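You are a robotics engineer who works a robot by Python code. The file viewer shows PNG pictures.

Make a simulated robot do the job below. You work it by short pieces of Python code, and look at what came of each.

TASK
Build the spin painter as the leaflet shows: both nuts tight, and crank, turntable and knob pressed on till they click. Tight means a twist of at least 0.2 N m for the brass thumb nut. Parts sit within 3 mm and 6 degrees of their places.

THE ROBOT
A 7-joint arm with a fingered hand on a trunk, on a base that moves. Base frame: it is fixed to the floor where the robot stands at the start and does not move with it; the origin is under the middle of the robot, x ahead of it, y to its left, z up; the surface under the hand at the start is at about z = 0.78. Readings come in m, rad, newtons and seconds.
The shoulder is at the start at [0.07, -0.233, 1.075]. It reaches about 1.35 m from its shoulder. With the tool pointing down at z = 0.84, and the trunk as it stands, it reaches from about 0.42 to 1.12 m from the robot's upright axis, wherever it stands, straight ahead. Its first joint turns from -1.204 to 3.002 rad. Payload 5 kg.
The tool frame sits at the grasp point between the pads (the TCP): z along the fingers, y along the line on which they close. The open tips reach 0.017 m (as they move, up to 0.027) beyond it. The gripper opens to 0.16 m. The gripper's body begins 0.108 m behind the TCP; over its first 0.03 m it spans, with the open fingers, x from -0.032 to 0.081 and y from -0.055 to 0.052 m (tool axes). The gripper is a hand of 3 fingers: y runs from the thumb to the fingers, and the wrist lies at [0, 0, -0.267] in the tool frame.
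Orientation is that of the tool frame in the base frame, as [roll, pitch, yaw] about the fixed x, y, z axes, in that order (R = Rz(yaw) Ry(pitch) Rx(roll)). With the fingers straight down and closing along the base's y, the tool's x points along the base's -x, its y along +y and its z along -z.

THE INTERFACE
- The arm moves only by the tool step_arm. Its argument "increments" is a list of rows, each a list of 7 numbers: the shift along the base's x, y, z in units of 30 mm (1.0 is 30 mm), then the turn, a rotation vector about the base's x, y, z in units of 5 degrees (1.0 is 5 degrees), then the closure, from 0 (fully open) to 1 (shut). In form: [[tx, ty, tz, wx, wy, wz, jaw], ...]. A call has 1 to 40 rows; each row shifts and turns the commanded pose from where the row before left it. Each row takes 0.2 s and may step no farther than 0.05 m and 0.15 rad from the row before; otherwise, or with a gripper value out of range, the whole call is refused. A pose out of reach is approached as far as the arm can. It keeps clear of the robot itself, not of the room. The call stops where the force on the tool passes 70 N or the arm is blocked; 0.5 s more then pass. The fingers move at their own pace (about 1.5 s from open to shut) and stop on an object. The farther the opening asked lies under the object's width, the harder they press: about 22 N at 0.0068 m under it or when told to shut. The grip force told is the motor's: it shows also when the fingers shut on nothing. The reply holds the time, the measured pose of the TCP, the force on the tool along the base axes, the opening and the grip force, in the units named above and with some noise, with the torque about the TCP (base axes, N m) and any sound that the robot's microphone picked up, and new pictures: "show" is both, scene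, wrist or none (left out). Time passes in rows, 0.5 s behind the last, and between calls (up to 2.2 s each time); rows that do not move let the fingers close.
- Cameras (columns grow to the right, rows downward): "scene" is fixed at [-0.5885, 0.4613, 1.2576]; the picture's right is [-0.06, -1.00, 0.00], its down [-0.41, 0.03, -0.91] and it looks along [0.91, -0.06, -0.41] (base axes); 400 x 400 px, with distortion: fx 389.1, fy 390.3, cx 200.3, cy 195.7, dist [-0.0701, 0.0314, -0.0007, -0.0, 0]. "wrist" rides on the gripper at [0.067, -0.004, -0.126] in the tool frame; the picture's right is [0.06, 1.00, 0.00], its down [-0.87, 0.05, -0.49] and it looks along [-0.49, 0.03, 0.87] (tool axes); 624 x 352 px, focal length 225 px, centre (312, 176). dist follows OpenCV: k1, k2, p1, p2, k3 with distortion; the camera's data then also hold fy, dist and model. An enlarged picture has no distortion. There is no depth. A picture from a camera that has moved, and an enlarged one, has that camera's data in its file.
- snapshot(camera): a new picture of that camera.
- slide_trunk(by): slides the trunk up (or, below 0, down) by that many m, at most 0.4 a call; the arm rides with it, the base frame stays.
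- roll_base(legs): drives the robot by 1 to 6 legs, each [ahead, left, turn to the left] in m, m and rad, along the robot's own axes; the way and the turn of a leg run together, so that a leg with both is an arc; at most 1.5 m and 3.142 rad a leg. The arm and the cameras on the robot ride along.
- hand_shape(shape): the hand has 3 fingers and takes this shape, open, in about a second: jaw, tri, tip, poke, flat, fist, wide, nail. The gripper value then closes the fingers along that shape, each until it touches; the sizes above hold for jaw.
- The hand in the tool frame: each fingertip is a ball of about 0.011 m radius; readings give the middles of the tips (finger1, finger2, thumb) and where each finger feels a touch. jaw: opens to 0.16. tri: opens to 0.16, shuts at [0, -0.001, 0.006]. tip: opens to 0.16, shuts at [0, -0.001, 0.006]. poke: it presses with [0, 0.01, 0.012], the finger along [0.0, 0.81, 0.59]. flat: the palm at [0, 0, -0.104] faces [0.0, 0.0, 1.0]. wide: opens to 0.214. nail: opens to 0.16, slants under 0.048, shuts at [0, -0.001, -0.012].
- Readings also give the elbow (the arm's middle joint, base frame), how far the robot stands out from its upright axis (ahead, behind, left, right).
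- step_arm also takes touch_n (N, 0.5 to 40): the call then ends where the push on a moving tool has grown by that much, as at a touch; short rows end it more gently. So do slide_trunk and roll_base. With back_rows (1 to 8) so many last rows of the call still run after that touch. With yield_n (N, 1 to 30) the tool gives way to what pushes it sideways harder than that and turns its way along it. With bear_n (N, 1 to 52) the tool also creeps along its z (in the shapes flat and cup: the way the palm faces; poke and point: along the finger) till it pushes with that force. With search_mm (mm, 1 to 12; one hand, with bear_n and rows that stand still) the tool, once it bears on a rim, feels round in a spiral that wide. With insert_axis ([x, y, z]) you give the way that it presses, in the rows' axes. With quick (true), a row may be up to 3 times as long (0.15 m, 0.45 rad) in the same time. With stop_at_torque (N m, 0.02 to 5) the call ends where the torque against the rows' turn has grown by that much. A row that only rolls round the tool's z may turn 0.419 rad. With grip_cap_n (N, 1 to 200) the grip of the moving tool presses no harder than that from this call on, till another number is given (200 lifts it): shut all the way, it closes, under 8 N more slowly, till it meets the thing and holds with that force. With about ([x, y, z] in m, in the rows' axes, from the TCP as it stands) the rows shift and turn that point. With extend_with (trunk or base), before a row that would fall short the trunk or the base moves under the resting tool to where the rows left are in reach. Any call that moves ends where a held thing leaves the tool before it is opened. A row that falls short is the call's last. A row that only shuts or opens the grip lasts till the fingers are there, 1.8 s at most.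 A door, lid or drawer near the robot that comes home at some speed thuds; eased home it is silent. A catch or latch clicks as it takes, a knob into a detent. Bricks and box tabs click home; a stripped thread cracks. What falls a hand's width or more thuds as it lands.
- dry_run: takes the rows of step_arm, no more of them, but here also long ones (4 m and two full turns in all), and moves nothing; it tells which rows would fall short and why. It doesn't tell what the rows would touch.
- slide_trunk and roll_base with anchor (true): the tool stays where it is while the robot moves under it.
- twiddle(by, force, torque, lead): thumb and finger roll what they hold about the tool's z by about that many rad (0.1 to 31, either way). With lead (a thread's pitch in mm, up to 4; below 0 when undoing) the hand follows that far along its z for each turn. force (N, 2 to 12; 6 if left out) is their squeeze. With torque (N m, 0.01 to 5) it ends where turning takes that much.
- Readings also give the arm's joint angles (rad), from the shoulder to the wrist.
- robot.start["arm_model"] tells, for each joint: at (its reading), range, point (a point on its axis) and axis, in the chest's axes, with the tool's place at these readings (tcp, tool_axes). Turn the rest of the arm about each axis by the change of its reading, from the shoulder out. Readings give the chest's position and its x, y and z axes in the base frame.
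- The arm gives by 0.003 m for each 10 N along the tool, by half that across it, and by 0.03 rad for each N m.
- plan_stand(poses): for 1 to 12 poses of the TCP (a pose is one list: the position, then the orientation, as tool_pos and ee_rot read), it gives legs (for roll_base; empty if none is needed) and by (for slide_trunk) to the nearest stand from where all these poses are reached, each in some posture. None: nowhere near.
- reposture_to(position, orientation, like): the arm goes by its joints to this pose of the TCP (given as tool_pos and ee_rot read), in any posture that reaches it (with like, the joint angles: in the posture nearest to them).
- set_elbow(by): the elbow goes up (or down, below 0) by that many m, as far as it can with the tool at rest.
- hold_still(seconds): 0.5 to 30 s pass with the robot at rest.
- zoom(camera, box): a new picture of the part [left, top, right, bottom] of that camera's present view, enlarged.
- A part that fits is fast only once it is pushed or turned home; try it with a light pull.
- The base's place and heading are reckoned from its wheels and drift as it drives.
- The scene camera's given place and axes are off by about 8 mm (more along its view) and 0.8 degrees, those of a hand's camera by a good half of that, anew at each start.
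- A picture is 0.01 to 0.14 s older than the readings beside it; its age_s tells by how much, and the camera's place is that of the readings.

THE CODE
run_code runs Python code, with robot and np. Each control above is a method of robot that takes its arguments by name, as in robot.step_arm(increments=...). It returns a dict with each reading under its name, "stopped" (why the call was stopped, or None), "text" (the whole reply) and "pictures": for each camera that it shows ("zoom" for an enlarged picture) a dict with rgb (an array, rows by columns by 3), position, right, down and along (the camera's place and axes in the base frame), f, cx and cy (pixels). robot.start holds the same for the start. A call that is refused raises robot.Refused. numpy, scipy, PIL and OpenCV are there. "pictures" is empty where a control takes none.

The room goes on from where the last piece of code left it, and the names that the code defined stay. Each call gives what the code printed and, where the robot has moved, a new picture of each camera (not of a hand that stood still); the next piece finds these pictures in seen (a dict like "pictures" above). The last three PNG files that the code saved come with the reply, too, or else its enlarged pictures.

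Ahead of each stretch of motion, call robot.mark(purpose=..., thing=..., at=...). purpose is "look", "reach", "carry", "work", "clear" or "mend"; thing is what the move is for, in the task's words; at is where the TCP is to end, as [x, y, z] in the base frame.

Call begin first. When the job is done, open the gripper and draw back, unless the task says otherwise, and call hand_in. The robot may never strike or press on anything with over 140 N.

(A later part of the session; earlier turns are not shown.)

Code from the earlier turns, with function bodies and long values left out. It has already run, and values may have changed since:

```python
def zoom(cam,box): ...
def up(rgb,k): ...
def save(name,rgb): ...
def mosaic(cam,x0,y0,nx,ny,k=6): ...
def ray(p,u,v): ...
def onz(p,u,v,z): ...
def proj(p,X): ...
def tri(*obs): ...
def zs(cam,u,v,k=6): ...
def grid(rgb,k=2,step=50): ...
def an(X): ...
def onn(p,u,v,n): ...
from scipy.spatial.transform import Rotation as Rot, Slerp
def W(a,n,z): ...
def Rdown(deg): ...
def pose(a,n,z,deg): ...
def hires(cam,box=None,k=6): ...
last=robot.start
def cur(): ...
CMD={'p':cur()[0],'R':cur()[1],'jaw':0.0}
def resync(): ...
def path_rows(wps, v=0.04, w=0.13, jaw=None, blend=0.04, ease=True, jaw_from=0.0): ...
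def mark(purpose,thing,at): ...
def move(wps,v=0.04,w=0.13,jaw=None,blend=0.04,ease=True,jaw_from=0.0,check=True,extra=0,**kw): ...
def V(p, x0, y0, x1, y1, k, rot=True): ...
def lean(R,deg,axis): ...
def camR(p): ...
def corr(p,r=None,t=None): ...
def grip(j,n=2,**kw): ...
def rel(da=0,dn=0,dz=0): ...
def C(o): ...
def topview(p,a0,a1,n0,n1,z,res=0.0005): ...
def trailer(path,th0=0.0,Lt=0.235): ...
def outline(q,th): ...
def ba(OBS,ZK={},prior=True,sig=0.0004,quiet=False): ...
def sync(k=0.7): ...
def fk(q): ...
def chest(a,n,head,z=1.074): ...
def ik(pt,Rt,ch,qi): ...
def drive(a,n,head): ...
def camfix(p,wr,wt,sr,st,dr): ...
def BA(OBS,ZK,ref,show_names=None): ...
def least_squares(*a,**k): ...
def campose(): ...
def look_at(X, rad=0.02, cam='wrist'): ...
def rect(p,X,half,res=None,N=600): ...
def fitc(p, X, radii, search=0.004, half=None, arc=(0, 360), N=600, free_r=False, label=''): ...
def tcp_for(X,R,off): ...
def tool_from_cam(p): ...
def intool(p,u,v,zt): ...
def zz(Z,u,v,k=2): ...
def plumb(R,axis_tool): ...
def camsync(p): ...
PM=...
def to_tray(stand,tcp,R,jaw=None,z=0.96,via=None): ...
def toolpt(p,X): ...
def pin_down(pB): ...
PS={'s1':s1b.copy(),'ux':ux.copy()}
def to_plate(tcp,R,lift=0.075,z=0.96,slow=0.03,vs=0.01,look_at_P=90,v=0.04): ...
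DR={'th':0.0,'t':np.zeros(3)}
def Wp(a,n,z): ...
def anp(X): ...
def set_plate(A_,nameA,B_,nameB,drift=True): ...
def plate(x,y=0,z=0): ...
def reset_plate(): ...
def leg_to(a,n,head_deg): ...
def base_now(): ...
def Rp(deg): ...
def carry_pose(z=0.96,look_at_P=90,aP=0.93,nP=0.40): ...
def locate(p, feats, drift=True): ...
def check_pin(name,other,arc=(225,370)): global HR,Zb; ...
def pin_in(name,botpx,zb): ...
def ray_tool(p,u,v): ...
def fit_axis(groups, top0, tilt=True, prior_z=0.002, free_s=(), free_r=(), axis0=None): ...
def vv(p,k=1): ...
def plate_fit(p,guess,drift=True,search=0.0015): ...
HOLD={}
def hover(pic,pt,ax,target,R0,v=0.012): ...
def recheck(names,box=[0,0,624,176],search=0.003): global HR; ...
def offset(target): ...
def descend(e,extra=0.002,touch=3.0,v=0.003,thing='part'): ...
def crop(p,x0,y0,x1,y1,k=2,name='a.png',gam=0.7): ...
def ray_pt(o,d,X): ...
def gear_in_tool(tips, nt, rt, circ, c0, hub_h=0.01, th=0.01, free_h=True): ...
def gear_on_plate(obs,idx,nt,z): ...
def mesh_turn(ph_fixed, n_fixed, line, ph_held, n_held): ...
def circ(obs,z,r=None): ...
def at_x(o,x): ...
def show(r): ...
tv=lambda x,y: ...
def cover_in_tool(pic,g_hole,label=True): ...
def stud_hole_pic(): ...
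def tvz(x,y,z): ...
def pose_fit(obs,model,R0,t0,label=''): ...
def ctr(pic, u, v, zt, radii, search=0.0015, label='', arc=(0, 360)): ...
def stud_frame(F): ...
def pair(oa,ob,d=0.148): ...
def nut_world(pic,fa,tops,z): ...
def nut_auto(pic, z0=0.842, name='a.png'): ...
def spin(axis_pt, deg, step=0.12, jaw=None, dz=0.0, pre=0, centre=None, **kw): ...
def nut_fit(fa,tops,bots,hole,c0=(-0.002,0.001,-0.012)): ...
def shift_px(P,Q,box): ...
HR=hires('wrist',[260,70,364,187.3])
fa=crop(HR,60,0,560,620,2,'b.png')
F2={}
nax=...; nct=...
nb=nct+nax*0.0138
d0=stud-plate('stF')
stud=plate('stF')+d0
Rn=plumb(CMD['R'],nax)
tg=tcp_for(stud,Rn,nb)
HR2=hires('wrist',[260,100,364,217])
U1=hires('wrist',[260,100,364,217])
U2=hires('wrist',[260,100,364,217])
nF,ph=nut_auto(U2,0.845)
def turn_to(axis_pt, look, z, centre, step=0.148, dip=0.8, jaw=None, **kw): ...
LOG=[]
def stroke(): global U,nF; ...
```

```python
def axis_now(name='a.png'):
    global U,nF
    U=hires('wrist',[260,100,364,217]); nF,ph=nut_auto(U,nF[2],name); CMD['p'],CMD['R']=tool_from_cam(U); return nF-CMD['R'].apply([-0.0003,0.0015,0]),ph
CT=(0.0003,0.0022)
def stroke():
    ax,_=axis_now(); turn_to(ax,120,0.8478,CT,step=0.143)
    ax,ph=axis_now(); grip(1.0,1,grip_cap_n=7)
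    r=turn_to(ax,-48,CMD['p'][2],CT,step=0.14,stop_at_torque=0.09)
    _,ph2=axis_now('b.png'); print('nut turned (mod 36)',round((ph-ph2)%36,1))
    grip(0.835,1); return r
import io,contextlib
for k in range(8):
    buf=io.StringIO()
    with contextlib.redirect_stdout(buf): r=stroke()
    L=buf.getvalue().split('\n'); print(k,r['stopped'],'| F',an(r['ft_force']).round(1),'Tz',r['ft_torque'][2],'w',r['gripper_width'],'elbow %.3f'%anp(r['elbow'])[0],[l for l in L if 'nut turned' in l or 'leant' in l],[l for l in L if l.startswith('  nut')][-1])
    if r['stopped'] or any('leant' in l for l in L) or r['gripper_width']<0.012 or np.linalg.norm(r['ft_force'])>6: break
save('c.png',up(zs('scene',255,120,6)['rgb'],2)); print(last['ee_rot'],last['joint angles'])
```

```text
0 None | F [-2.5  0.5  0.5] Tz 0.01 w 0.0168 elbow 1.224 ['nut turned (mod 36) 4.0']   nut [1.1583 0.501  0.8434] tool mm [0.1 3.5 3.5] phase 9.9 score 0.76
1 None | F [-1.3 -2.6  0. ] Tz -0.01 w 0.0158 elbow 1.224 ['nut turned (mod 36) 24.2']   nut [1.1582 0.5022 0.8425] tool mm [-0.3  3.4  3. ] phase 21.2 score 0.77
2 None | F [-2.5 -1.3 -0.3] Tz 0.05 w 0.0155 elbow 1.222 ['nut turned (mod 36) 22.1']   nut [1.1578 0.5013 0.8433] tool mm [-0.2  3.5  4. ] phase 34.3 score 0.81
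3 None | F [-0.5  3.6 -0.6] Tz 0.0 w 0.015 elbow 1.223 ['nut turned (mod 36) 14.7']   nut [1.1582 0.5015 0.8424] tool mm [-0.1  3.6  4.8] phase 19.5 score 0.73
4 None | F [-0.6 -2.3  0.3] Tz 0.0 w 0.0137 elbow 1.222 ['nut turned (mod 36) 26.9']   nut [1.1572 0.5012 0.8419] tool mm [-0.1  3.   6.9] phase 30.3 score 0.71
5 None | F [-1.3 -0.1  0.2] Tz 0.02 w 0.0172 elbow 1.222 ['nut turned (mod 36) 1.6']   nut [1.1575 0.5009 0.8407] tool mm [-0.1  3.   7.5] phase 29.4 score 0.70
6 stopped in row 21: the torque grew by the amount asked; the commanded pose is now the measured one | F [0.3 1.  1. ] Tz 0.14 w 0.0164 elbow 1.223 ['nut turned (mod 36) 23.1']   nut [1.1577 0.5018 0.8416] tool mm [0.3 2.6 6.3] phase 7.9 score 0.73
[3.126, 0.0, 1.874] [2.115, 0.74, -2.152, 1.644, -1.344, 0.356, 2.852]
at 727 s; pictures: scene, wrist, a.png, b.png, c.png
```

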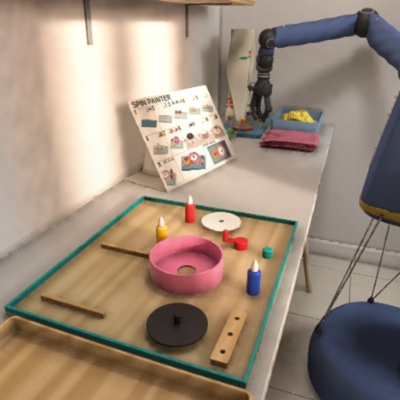

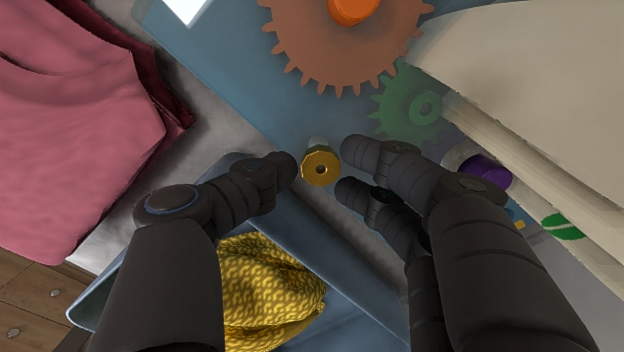

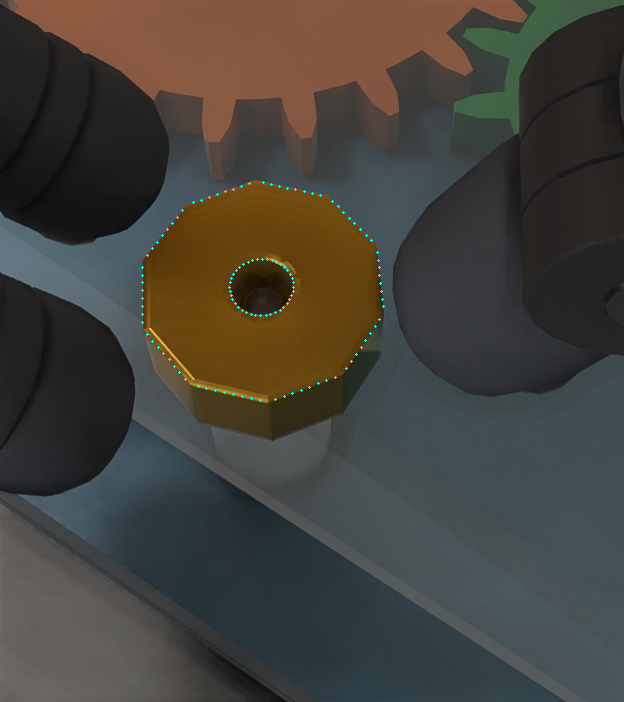

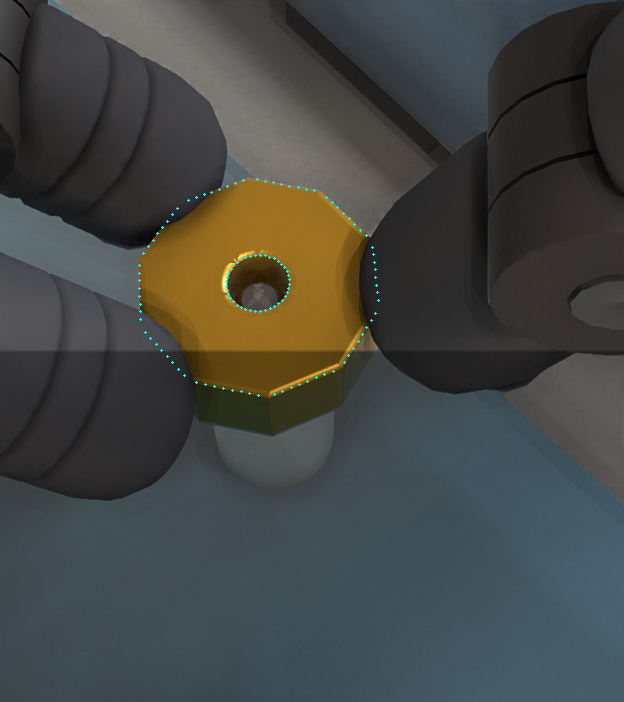

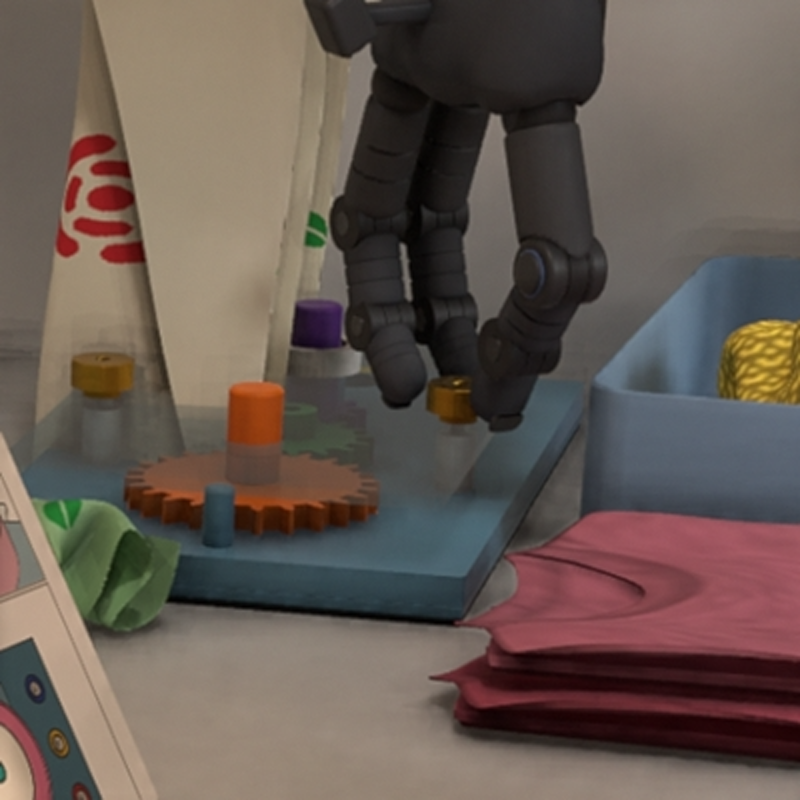

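```python
import inspect
p=robot.snapshot(camera='wrist')
from PIL import Image
Image.fromarray(p['pictures']['wrist']['rgb']).resize((1248,704)).save('w.png')
print(p['text'])
```

```text
taken
at 727 s; pictures: w.png
```

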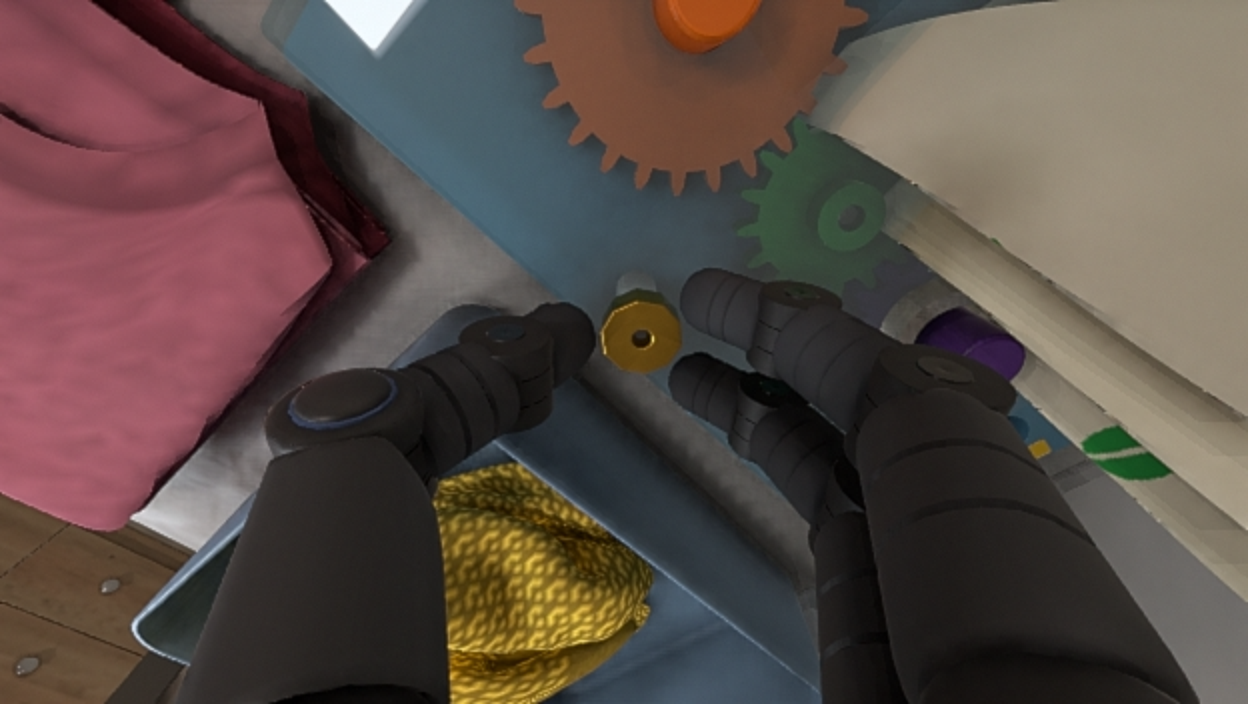

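```python
ax,ph=axis_now()
mark('work','front brass thumb nut',CMD['p'])
r=turn_to(ax,90,0.8468,CT,step=0.3 if False else 0.148)
ax,ph=axis_now()
print('axis in tool',(CMD['R'].inv().apply(ax-CMD['p'])*1000).round(2))
```

```text
fit hole [1.1578 0.5018 0.8416] off mm [0.3 0.7] score 0.90 r x1.000
  nut [1.1575 0.502  0.8421] tool mm [0.7 2.6 6. ] phase 8.5 score 0.90
t 731.1 stop: None | tcp(a,n,z) [1.1586 0.5007 0.8481] z-axis [-0.016  0.002 -1.   ] look 90.4 | F [ 0.5 -0.6  0.9] T [-0.01  0.    0.  ] w 0.0255 g 0.0
   q [2.187, 0.698, -2.295, 1.635, -1.236, 0.447, 0.449] elbow [1.22 0.08 1.31]
   >> joints allow a turn about the tool's z of: [2.618, -3.491]
  fit hole [1.156  0.5013 0.8421] off mm [-1.  -0.7] score 0.80 r x1.000
  nut [1.1558 0.5021 0.8403] tool mm [-0.1  3.1  5. ] phase 9.5 score 0.88
axis in tool [0.22 1.58 5.01]
at 731 s; pictures: scene, wrist, a.png
```

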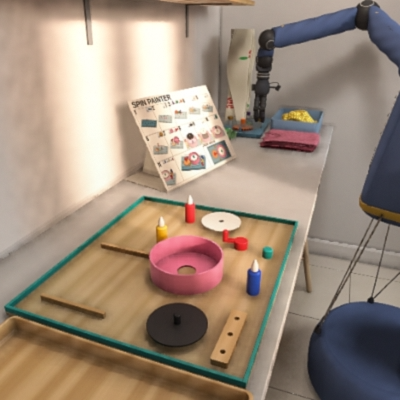

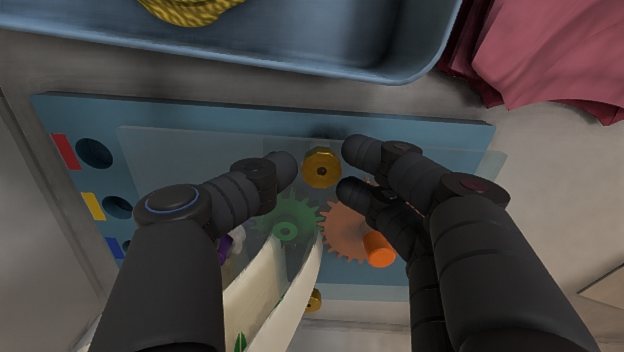

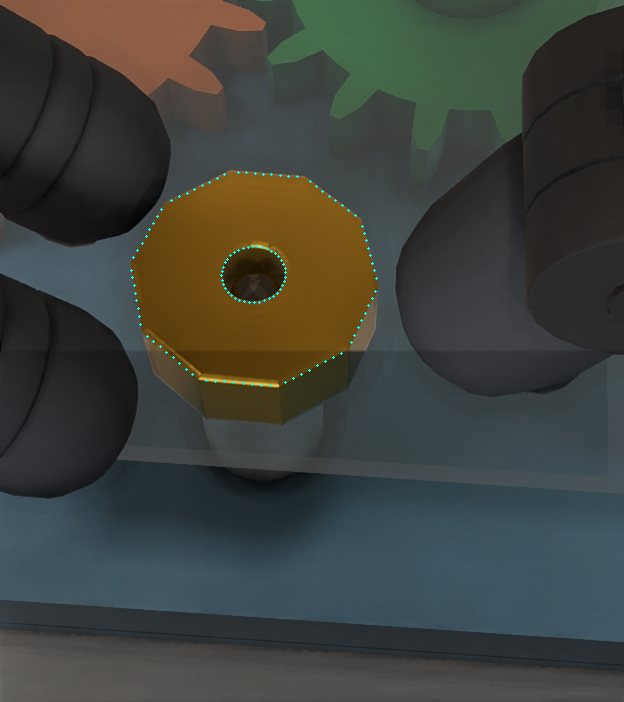

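```python
r=grip(1.0,5,grip_cap_n=25)
print(r['text'][-600:])
ax,ph=axis_now('a0.png')
print('axis in tool',(CMD['R'].inv().apply(ax-CMD['p'])*1000).round(2))
```

```text
t 733.0 stop: None | tcp(a,n,z) [1.1589 0.5005 0.8476] z-axis [-0.016  0.002 -1.   ] look 90.3 | F [ 2.1  0.3 -0.1] T [ 0.   -0.01  0.09] w 0.0151 g 22.0
   q [2.187, 0.698, -2.295, 1.635, -1.234, 0.447, 0.45] elbow [1.21 0.08 1.31]
   >> mean force: [0.61, -0.19, 0.1] | touch: [[0.0093, 0.0118, 0.0057], [-0.0109, 0.0101, 0.0068], [0.0019, -0.0107, 0.0035]] | joints allow a turn about the tool's z of: [2.618, -3.491]
e: tip
fingertips: [[0.015, 0.0161, 0.0056], [-0.015, 0.0157, 0.0061], [0.0004, -0.0193, 0.0036]]
touch: [[0.0093, 0.0118, 0.0057], [-0.0109, 0.0101, 0.0068], [0.0019, -0.0107, 0.0035]]
joint angles: [2.187, 0.698, -2.295, 1.635, -1.234, 0.447, 0.45]
elbow: [1.1373, -0.4315, 1.3115]
joints allow a turn about the tool's z of: [2.618, -3.491]
trunk travel left (down, up): [-0.464, 0.476]
robot x, y, heading: [0.4184, -0.3232, 0.753]
stands out: [0.885, 0.28, 0.28, 0.681]
chest position: [0.4223, -0.3219, 1.0719]
chest axes: [[0.7294, 0.684, -0.0049], [-0.684, 0.7294, 0.0046], [0.0067, 0.0, 1.0]]
  fit hole [1.1556 0.5021 0.8403] off mm [-1.6  0.2] score 0.77 r x1.000
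  nut [1.1556 0.5021 0.8402] tool mm [-0.3  3.6  4.6] phase 8.4 score 0.66
axis in tool [0.01 2.05 4.63]
at 733 s; pictures: scene, wrist, a0.png
```

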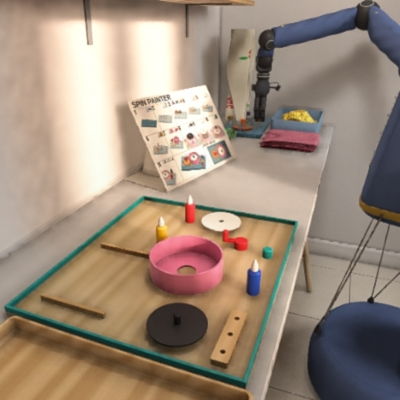

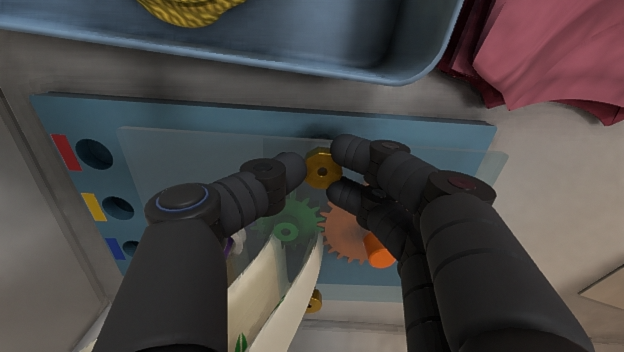

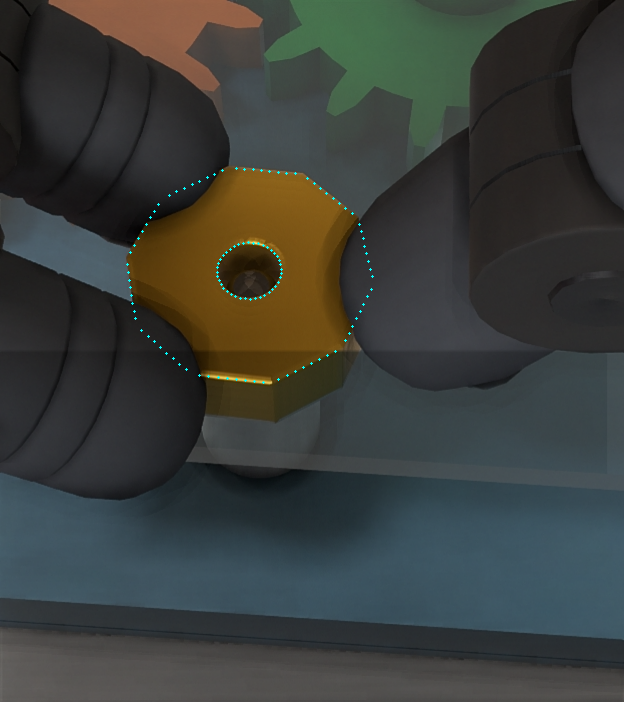

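```python
r=spin(ax,80,step=0.035,stop_at_torque=0.21)
r2=show(robot.hold_still(seconds=0.5))
ax,ph=axis_now('a0.png')
```

```text
t 739.7 stop: stopped in row 24: the torque grew by the amount asked; the commanded pose is now the measured one | tcp(a,n,z) [1.158  0.5001 0.8469] z-axis [-0.011  0.008 -1.   ] look 47.5 | F [ 2.1 -2.  -0.1] T [-0.02  0.05  0.21] w 0.0141 g 21.6
   q [2.138, 0.733, -2.199, 1.637, -1.304, 0.394, 1.182] elbow [1.23 0.07 1.29]
   >> touch: [[0.0098, 0.011, 0.0064], [-0.0104, 0.0106, 0.006], [0.0016, -0.0119, 0.0055]] | joints allow a turn about the tool's z of: [1.745, -4.189] | stopped in row 24: the torque grew by the amount asked; the commanded pose is now the measured one
t 740.2 stop: None | tcp(a,n,z) [1.158  0.5001 0.8469] z-axis [-0.011  0.008 -1.   ] look 47.5 | F [ 2.2 -2.3 -0.4] T [-0.03 -0.01  0.23] w 0.0141 g 21.4
   q [2.136, 0.733, -2.199, 1.637, -1.304, 0.396, 1.182] elbow [1.23 0.07 1.29]
   >> mean force: [0.75, -2.81, -0.07] | touch: [[0.009, 0.0112, 0.0061], [-0.0116, 0.0107, 0.0059], [0.0015, -0.0106, 0.0048]]
  fit hole [1.1564 0.5017 0.8402] off mm [-0.5  1.3] score 0.83 r x1.000
  nut [1.1563 0.5014 0.8407] tool mm [-0.4  3.2  5. ] phase 4.0 score 0.71
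at 740 s; pictures: scene, wrist, a0.png
```

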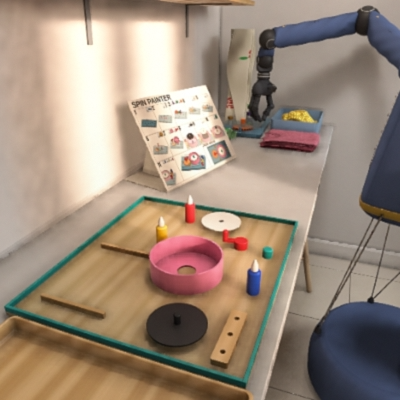

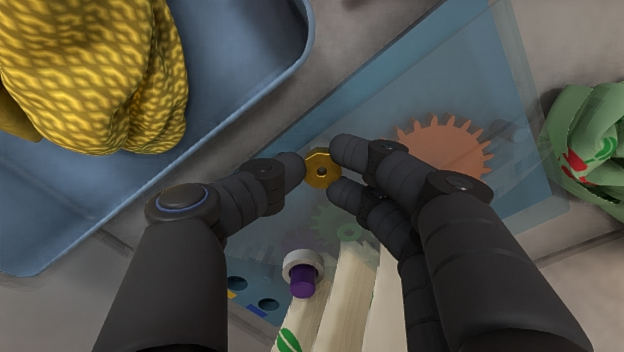

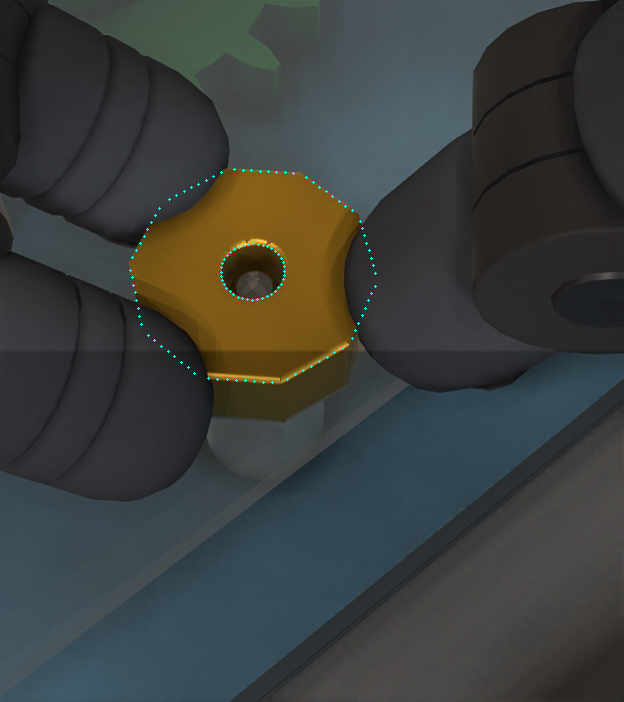

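```python
r=spin(ax,16,step=0.03,stop_at_torque=0.1)
r2=show(robot.hold_still(seconds=0.5))
ax,ph=axis_now('a0.png')
```

```text
t 741.3 stop: stopped in row 4: the torque grew by the amount asked; the commanded pose is now the measured one | tcp(a,n,z) [1.158  0.4999 0.8468] z-axis [-0.013  0.008 -1.   ] look 44.4 | F [ 0.4 -1.4  1.2] T [0.   0.   0.22] w 0.0142 g 22.0
   q [2.131, 0.737, -2.189, 1.635, -1.312, 0.391, 1.229] elbow [1.23 0.08 1.29]
   >> touch: [[0.0098, 0.0113, 0.0062], [-0.0109, 0.0101, 0.0059], [0.0017, -0.0109, 0.0046]] | joints allow a turn about the tool's z of: [1.745, -4.363] | stopped in row 4: the torque grew by the amount asked; the commanded pose is now the measured one
t 741.8 stop: None | tcp(a,n,z) [1.158  0.4999 0.8468] z-axis [-0.013  0.008 -1.   ] look 44.4 | F [ 0.7 -0.6  0.2] T [0.01 0.03 0.26] w 0.0142 g 21.8
   q [2.131, 0.737, -2.189, 1.635, -1.311, 0.391, 1.23] elbow [1.23 0.07 1.29]
   >> mean force: [-0.45, -1.98, 0.4] | touch: [[0.0089, 0.0106, 0.0053], [-0.0108, 0.0094, 0.0063], [0.0017, -0.0112, 0.0041]]
  fit hole [1.1567 0.5028 0.8407] off mm [-0.4  1.7] score 0.83 r x1.000
  nut [1.1564 0.5024 0.8415] tool mm [-0.4  3.3  4.8] phase 1.8 score 0.72
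at 742 s; pictures: scene, wrist, a0.png
```

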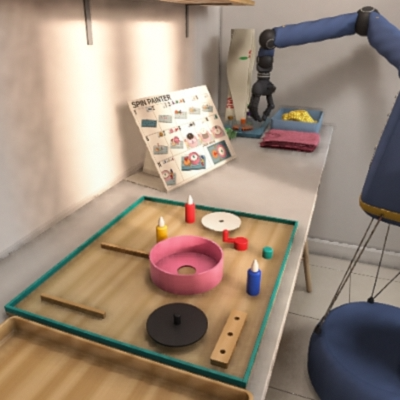

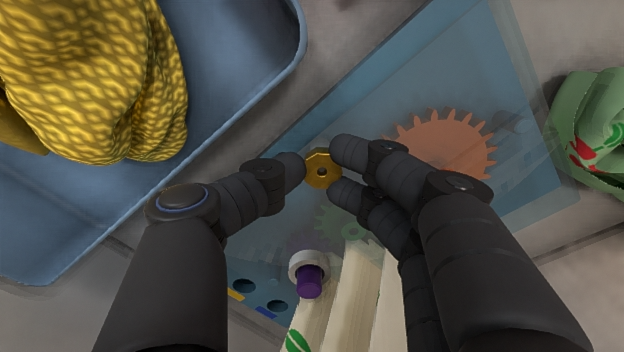

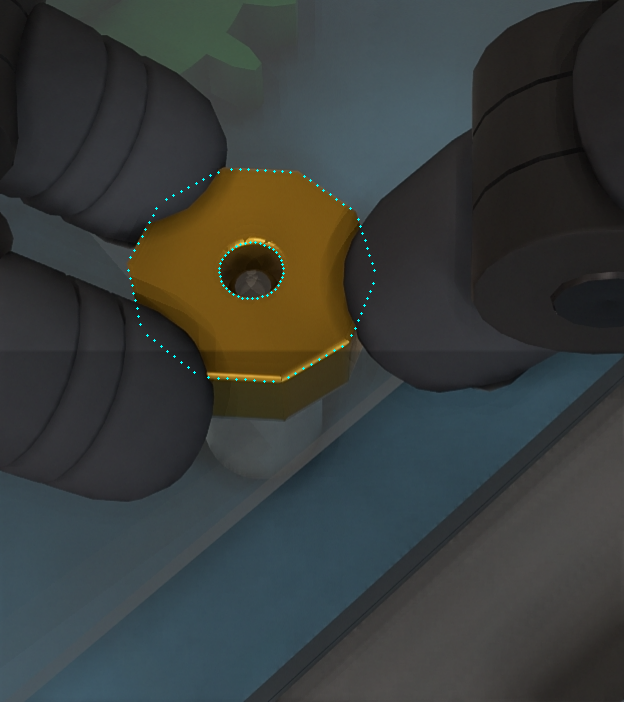

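```python
r=spin(ax,11,step=0.03,stop_at_torque=0.2)
Ts=[]
r2=show(robot.hold_still(seconds=0.5))
print(r2['text'][:700])
ax,ph=axis_now('a0.png')
```

```text
t 744.0 stop: None | tcp(a,n,z) [1.1573 0.4984 0.8468] z-axis [-0.004  0.011 -1.   ] look 33.9 | F [-1.5 -1.9 -0.8] T [-0.01  0.04  0.25] w 0.0143 g 21.4
   q [2.117, 0.745, -2.161, 1.642, -1.33, 0.37, 1.415] elbow [1.23 0.07 1.28]
   >> touch: [[0.0078, 0.0112, 0.0054], [-0.0105, 0.0115, 0.0061], [0.0004, -0.0105, 0.0051]] | joints allow a turn about the tool's z of: [1.571, -4.538]
t 744.5 stop: None | tcp(a,n,z) [1.1573 0.4984 0.8468] z-axis [-0.006  0.01  -1.   ] look 33.9 | F [-2.1 -1.6  0.5] T [0.02 0.03 0.24] w 0.0143 g 21.8
   q [2.117, 0.745, -2.161, 1.641, -1.33, 0.372, 1.415] elbow [1.23 0.08 1.28]
   >> mean force: [-1.94, -1.59, -0.27] | touch: [[0.0072, 0.0127, 0.0061], [-0.0118, 0.0124, 0.0061], [0.0006, -0.0105, 0.0049]]
t: 744.5
tool_pos: [1.2598, -0.0264, 0.8468]
ee_rot: [3.13, 0.001, -2.978]
ft_force: [-2.6, -0.6, 0.5]
mean force: [-1.94, -1.59, -0.27]
ft_torque: [0.03, 0.02, 0.24]
gripper_width: 0.0143
grasp_force: 21.8
shape: tip
fingertips: [[0.0149, 0.0151, 0.0057], [-0.0151, 0.0183, 0.006], [0.0003, -0.0199, 0.0043]]
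touch: [[0.0072, 0.0127, 0.0061], [-0.0118, 0.0124, 0.0061], [0.0006, -0.0105, 0.0049]]
joint angles: [2.117, 0.745, -2.161, 1.641, -1.33, 0.372, 1.415]
elbow: [1.1525, -0.4428, 1.2816]
trunk travel left (down, up): [-0.465, 0.475]
robot x, y, heading: [0.4184, -0.3232, 0.753]
stands out: [0.879, 0.28, 0.28, 0.698]
chest position: [0.422, -0.3225, 1.0735]
chest axes: [[0.7294, 0.6841, -0
  fit hole [1.1567 0.5019 0.8415] off mm [0.3 2.3] score 0.77 r x1.000
  nut [1.1566 0.5018 0.8418] tool mm [-1.4  3.7  5.1] phase 34.4 score 0.72
at 745 s; pictures: scene, wrist, a0.png
```

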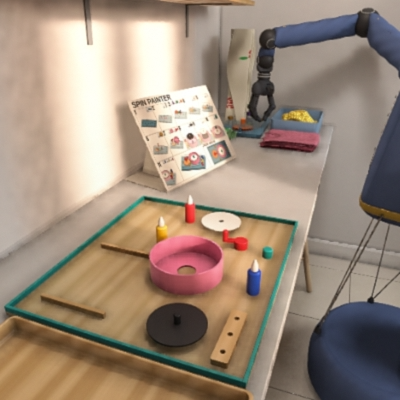

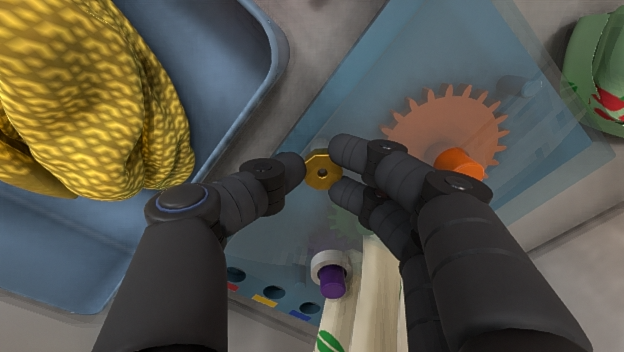

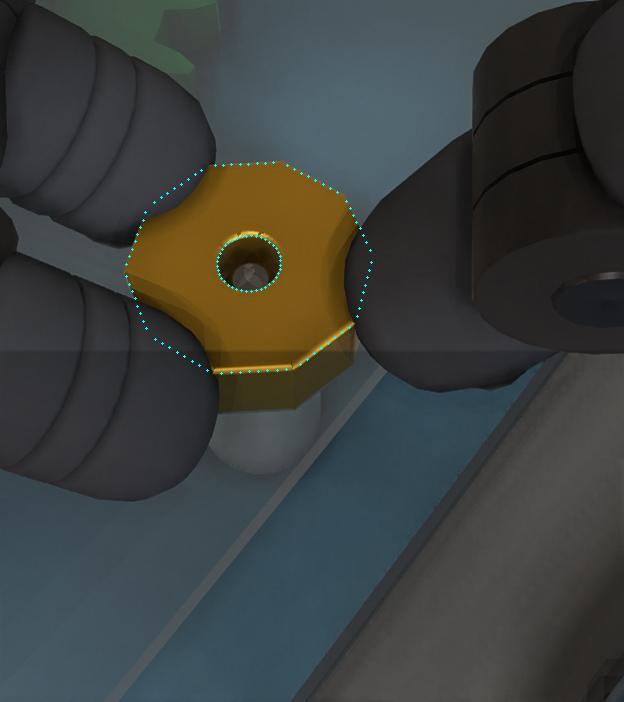

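```python
r=spin(ax,10,step=0.03,stop_at_torque=0.2,centre=np.array([-0.0003,0.002,0.005]))
r2=show(robot.hold_still(seconds=0.5))
ax,ph=axis_now('a0.png')
```

```text
t 746.0 stop: None | tcp(a,n,z) [1.1554 0.4988 0.8477] z-axis [-0.005  0.008 -1.   ] look 23.8 | F [-8.  -4.9 -0.4] T [0.01 0.04 0.15] w 0.0143 g 22.2
   q [2.108, 0.747, -2.15, 1.641, -1.339, 0.365, 1.592] elbow [1.23 0.07 1.28]
   >> touch: [[0.008, 0.0107, 0.0066], [-0.0111, 0.0128, 0.0056], [-0.0015, -0.011, 0.0038]] | joints allow a turn about the tool's z of: [1.396, -4.712]
t 746.5 stop: None | tcp(a,n,z) [1.1553 0.4988 0.8477] z-axis [-0.005  0.008 -1.   ] look 23.8 | F [-7.1 -5.3 -0.8] T [0.01 0.04 0.16] w 0.0143 g 21.6
   q [2.108, 0.747, -2.149, 1.641, -1.339, 0.365, 1.592] elbow [1.23 0.07 1.28]
   >> mean force: [-8.78, -1.24, -0.25] | touch: [[0.0076, 0.0099, 0.0064], [-0.0108, 0.0133, 0.0056], [-0.0021, -0.0109, 0.0041]]
  fit hole [1.1572 0.5032 0.8418] off mm [1.8 2.1] score 0.76 r x1.000
  nut [1.1575 0.5035 0.841 ] tool mm [-3.   3.3  4.8] phase 34.4 score 0.72
at 746 s; pictures: scene, wrist, a0.png
```

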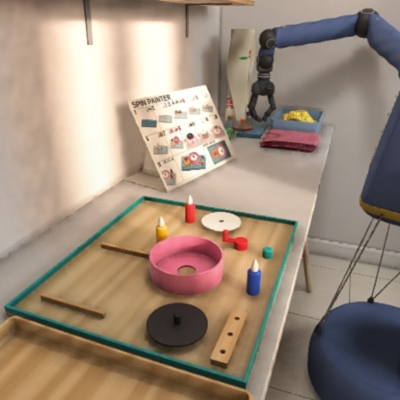

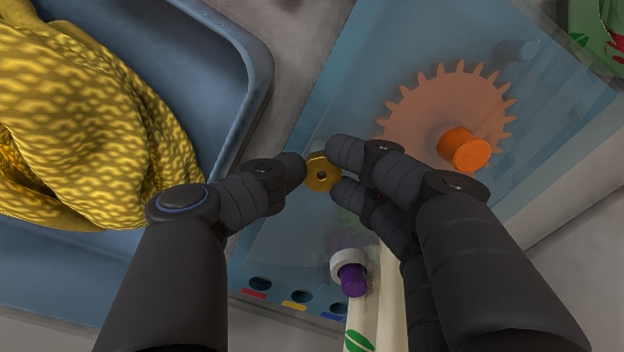

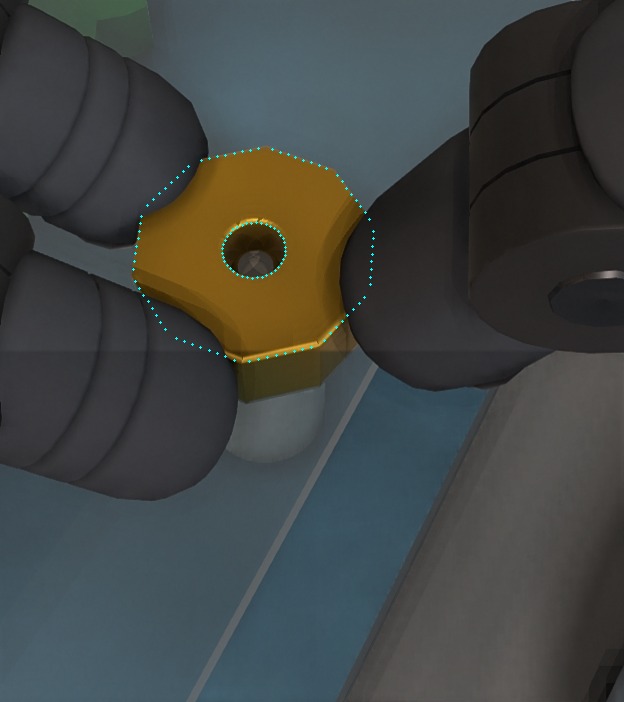

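```python
mark('clear','front brass thumb nut',CMD['p']+[0,0,0.08])
r=grip(0.78,2)
ax,ph=axis_now('a0.png')
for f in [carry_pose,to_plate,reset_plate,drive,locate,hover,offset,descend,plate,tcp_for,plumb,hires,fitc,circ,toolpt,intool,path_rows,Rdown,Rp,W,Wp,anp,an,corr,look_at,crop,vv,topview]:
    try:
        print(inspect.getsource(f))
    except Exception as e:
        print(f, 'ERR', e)
print(PM,PS,DR)
```

```text
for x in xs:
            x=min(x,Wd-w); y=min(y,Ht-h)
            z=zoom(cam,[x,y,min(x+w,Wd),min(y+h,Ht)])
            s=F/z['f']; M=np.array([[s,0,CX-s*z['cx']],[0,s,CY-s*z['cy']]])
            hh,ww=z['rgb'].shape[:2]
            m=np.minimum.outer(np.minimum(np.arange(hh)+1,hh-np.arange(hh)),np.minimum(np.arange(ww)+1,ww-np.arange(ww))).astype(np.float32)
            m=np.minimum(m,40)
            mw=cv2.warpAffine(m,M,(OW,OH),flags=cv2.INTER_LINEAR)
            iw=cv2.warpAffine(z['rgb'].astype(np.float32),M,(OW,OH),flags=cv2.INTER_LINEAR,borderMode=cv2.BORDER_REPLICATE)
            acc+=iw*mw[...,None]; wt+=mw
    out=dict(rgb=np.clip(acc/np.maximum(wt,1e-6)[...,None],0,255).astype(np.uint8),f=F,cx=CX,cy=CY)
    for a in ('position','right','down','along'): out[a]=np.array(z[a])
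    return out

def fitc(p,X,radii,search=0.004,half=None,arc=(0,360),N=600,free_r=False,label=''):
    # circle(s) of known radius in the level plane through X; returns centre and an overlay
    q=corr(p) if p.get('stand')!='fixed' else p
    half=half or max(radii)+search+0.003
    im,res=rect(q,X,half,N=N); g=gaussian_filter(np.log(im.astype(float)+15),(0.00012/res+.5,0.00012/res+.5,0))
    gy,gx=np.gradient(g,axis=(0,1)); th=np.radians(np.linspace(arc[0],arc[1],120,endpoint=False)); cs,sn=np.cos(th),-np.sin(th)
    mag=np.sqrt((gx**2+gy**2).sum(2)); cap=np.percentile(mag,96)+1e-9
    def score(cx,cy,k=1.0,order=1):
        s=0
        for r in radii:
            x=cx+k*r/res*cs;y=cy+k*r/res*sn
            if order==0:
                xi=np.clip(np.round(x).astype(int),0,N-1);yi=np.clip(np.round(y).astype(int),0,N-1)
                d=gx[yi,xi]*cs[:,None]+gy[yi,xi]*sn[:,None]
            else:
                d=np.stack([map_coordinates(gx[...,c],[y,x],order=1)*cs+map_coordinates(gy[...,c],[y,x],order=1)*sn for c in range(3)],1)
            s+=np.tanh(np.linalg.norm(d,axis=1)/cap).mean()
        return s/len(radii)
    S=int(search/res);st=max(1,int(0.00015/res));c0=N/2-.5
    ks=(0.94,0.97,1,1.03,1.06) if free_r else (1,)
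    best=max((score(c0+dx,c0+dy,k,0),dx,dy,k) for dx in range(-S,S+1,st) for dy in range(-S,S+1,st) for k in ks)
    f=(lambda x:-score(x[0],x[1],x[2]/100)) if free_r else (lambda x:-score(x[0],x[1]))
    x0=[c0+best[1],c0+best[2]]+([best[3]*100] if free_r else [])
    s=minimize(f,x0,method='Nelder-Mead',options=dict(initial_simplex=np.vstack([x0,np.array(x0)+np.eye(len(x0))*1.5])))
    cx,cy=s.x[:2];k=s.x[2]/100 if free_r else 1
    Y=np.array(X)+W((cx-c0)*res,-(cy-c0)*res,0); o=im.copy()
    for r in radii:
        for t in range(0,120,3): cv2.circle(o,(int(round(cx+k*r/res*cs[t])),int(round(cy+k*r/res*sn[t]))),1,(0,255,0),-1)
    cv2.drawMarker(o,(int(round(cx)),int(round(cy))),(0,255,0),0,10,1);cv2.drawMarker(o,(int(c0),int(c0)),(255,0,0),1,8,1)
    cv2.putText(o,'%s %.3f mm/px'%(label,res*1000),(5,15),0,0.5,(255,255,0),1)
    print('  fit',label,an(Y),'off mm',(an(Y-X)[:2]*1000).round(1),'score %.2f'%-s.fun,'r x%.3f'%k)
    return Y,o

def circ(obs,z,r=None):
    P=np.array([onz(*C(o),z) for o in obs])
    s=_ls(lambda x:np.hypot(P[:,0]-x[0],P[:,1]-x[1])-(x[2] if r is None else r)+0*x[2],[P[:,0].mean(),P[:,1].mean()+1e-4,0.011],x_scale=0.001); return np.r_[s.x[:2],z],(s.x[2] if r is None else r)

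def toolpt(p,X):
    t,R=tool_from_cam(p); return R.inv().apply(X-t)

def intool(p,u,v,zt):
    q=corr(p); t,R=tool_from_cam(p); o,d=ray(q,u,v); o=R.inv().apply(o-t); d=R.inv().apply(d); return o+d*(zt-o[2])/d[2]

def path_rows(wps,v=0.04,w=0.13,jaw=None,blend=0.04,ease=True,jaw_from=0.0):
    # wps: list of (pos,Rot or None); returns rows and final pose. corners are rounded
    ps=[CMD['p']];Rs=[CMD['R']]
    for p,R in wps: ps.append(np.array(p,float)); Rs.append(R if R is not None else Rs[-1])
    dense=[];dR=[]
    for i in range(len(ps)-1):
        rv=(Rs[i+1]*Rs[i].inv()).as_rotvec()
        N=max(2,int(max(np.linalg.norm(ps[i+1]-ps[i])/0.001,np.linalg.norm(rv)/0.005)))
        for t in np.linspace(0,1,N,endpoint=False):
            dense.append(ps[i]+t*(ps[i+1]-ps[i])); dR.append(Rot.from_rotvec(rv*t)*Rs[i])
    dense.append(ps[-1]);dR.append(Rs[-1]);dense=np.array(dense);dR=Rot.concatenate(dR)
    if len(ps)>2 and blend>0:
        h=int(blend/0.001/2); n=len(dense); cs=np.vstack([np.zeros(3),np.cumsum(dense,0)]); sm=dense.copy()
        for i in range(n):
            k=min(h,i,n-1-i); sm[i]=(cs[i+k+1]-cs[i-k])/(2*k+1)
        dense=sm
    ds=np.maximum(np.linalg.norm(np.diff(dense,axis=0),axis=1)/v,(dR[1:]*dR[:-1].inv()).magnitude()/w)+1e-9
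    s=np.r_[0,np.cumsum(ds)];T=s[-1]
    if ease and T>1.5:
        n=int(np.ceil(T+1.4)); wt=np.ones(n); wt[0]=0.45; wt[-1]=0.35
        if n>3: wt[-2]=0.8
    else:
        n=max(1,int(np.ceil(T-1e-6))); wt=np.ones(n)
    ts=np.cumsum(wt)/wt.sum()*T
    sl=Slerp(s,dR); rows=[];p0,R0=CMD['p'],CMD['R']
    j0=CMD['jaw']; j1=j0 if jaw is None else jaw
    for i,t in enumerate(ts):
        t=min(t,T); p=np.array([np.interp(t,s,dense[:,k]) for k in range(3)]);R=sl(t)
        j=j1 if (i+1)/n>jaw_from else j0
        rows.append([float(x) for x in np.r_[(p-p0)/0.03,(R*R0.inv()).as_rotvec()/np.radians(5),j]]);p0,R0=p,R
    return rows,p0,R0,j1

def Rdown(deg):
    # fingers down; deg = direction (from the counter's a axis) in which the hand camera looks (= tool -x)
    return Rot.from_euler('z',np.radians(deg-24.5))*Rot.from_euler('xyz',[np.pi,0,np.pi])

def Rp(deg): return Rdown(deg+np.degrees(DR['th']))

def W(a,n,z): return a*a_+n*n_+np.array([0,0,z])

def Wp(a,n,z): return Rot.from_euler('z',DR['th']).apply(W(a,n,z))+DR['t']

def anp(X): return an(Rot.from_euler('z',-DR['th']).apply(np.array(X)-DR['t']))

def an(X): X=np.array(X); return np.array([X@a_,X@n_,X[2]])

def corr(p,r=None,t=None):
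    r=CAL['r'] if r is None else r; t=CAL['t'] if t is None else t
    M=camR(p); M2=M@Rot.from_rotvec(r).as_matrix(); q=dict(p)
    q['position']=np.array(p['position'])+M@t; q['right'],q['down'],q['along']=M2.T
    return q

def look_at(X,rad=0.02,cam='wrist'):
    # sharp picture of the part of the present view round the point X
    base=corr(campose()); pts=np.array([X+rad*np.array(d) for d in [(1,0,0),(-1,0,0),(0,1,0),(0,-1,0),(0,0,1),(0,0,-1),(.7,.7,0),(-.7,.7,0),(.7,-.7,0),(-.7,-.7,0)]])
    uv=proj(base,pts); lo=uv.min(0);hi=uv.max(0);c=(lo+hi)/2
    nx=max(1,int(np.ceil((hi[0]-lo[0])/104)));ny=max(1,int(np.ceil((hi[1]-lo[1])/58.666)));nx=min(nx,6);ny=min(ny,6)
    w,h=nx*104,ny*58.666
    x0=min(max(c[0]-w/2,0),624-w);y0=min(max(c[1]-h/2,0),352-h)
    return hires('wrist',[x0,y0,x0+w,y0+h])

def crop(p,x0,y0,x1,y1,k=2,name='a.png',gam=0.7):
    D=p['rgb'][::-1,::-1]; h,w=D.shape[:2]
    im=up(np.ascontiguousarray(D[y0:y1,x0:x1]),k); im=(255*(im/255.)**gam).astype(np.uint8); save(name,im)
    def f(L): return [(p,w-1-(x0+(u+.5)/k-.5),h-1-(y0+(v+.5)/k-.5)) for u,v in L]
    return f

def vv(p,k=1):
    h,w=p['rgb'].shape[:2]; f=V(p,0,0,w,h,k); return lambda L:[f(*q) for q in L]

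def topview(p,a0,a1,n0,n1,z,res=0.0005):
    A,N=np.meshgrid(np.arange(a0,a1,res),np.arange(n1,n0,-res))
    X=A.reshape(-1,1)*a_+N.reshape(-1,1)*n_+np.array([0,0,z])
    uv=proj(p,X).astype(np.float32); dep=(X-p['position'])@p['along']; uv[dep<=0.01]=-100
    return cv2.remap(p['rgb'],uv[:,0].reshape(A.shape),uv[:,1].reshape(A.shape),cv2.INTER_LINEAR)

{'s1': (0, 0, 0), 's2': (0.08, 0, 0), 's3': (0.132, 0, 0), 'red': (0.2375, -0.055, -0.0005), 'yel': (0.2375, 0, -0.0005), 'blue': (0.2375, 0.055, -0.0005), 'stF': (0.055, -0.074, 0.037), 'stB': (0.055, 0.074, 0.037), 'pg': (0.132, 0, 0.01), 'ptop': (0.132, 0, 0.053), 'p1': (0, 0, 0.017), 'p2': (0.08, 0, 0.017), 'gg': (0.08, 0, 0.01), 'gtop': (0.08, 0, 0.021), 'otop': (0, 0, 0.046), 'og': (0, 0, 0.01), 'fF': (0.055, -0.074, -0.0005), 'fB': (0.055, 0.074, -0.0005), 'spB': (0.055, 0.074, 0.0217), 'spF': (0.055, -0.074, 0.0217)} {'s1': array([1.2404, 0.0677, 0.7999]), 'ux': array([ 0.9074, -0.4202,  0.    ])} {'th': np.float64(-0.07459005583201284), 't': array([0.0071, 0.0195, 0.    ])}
at 749 s; pictures: scene, wrist, a0.png
```

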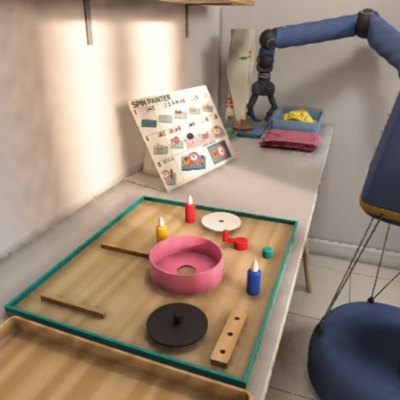

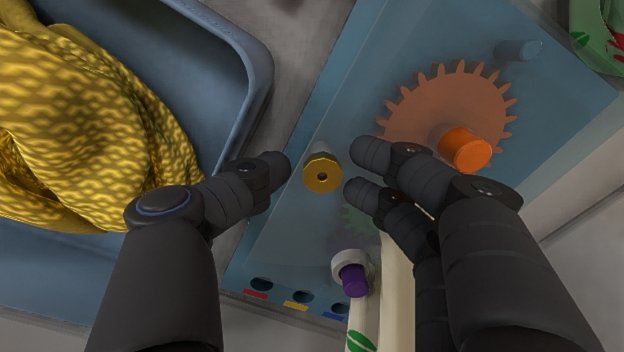

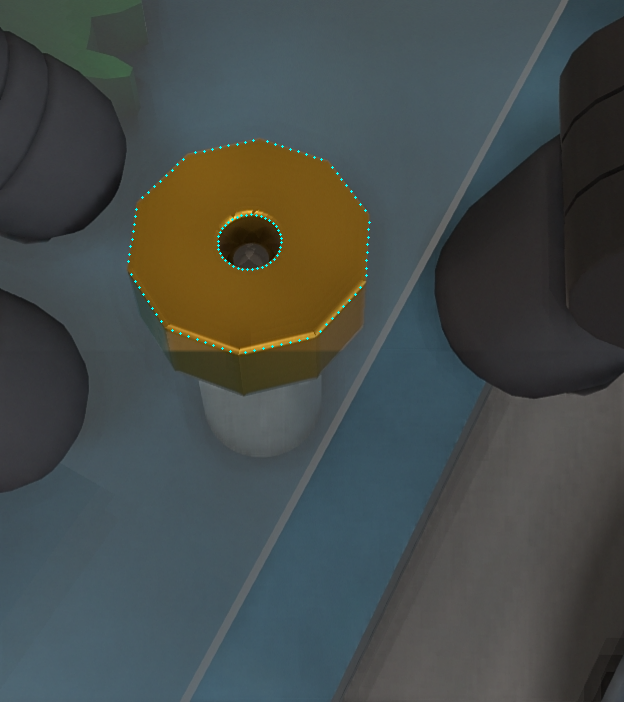

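```python
L=hires('scene',[125,85,240,195])
save('a.png',up(L['rgb'],2) if L['rgb'].shape[1]<700 else L['rgb']); print(L['rgb'].shape)
import os; print([f for f in os.listdir('.') if f.endswith('png')])
```

```text
(660, 690, 3)
['a.png', 'c.png', 'w.png', 'a0.png', 'b.png']
at 749 s; pictures: a.png
```

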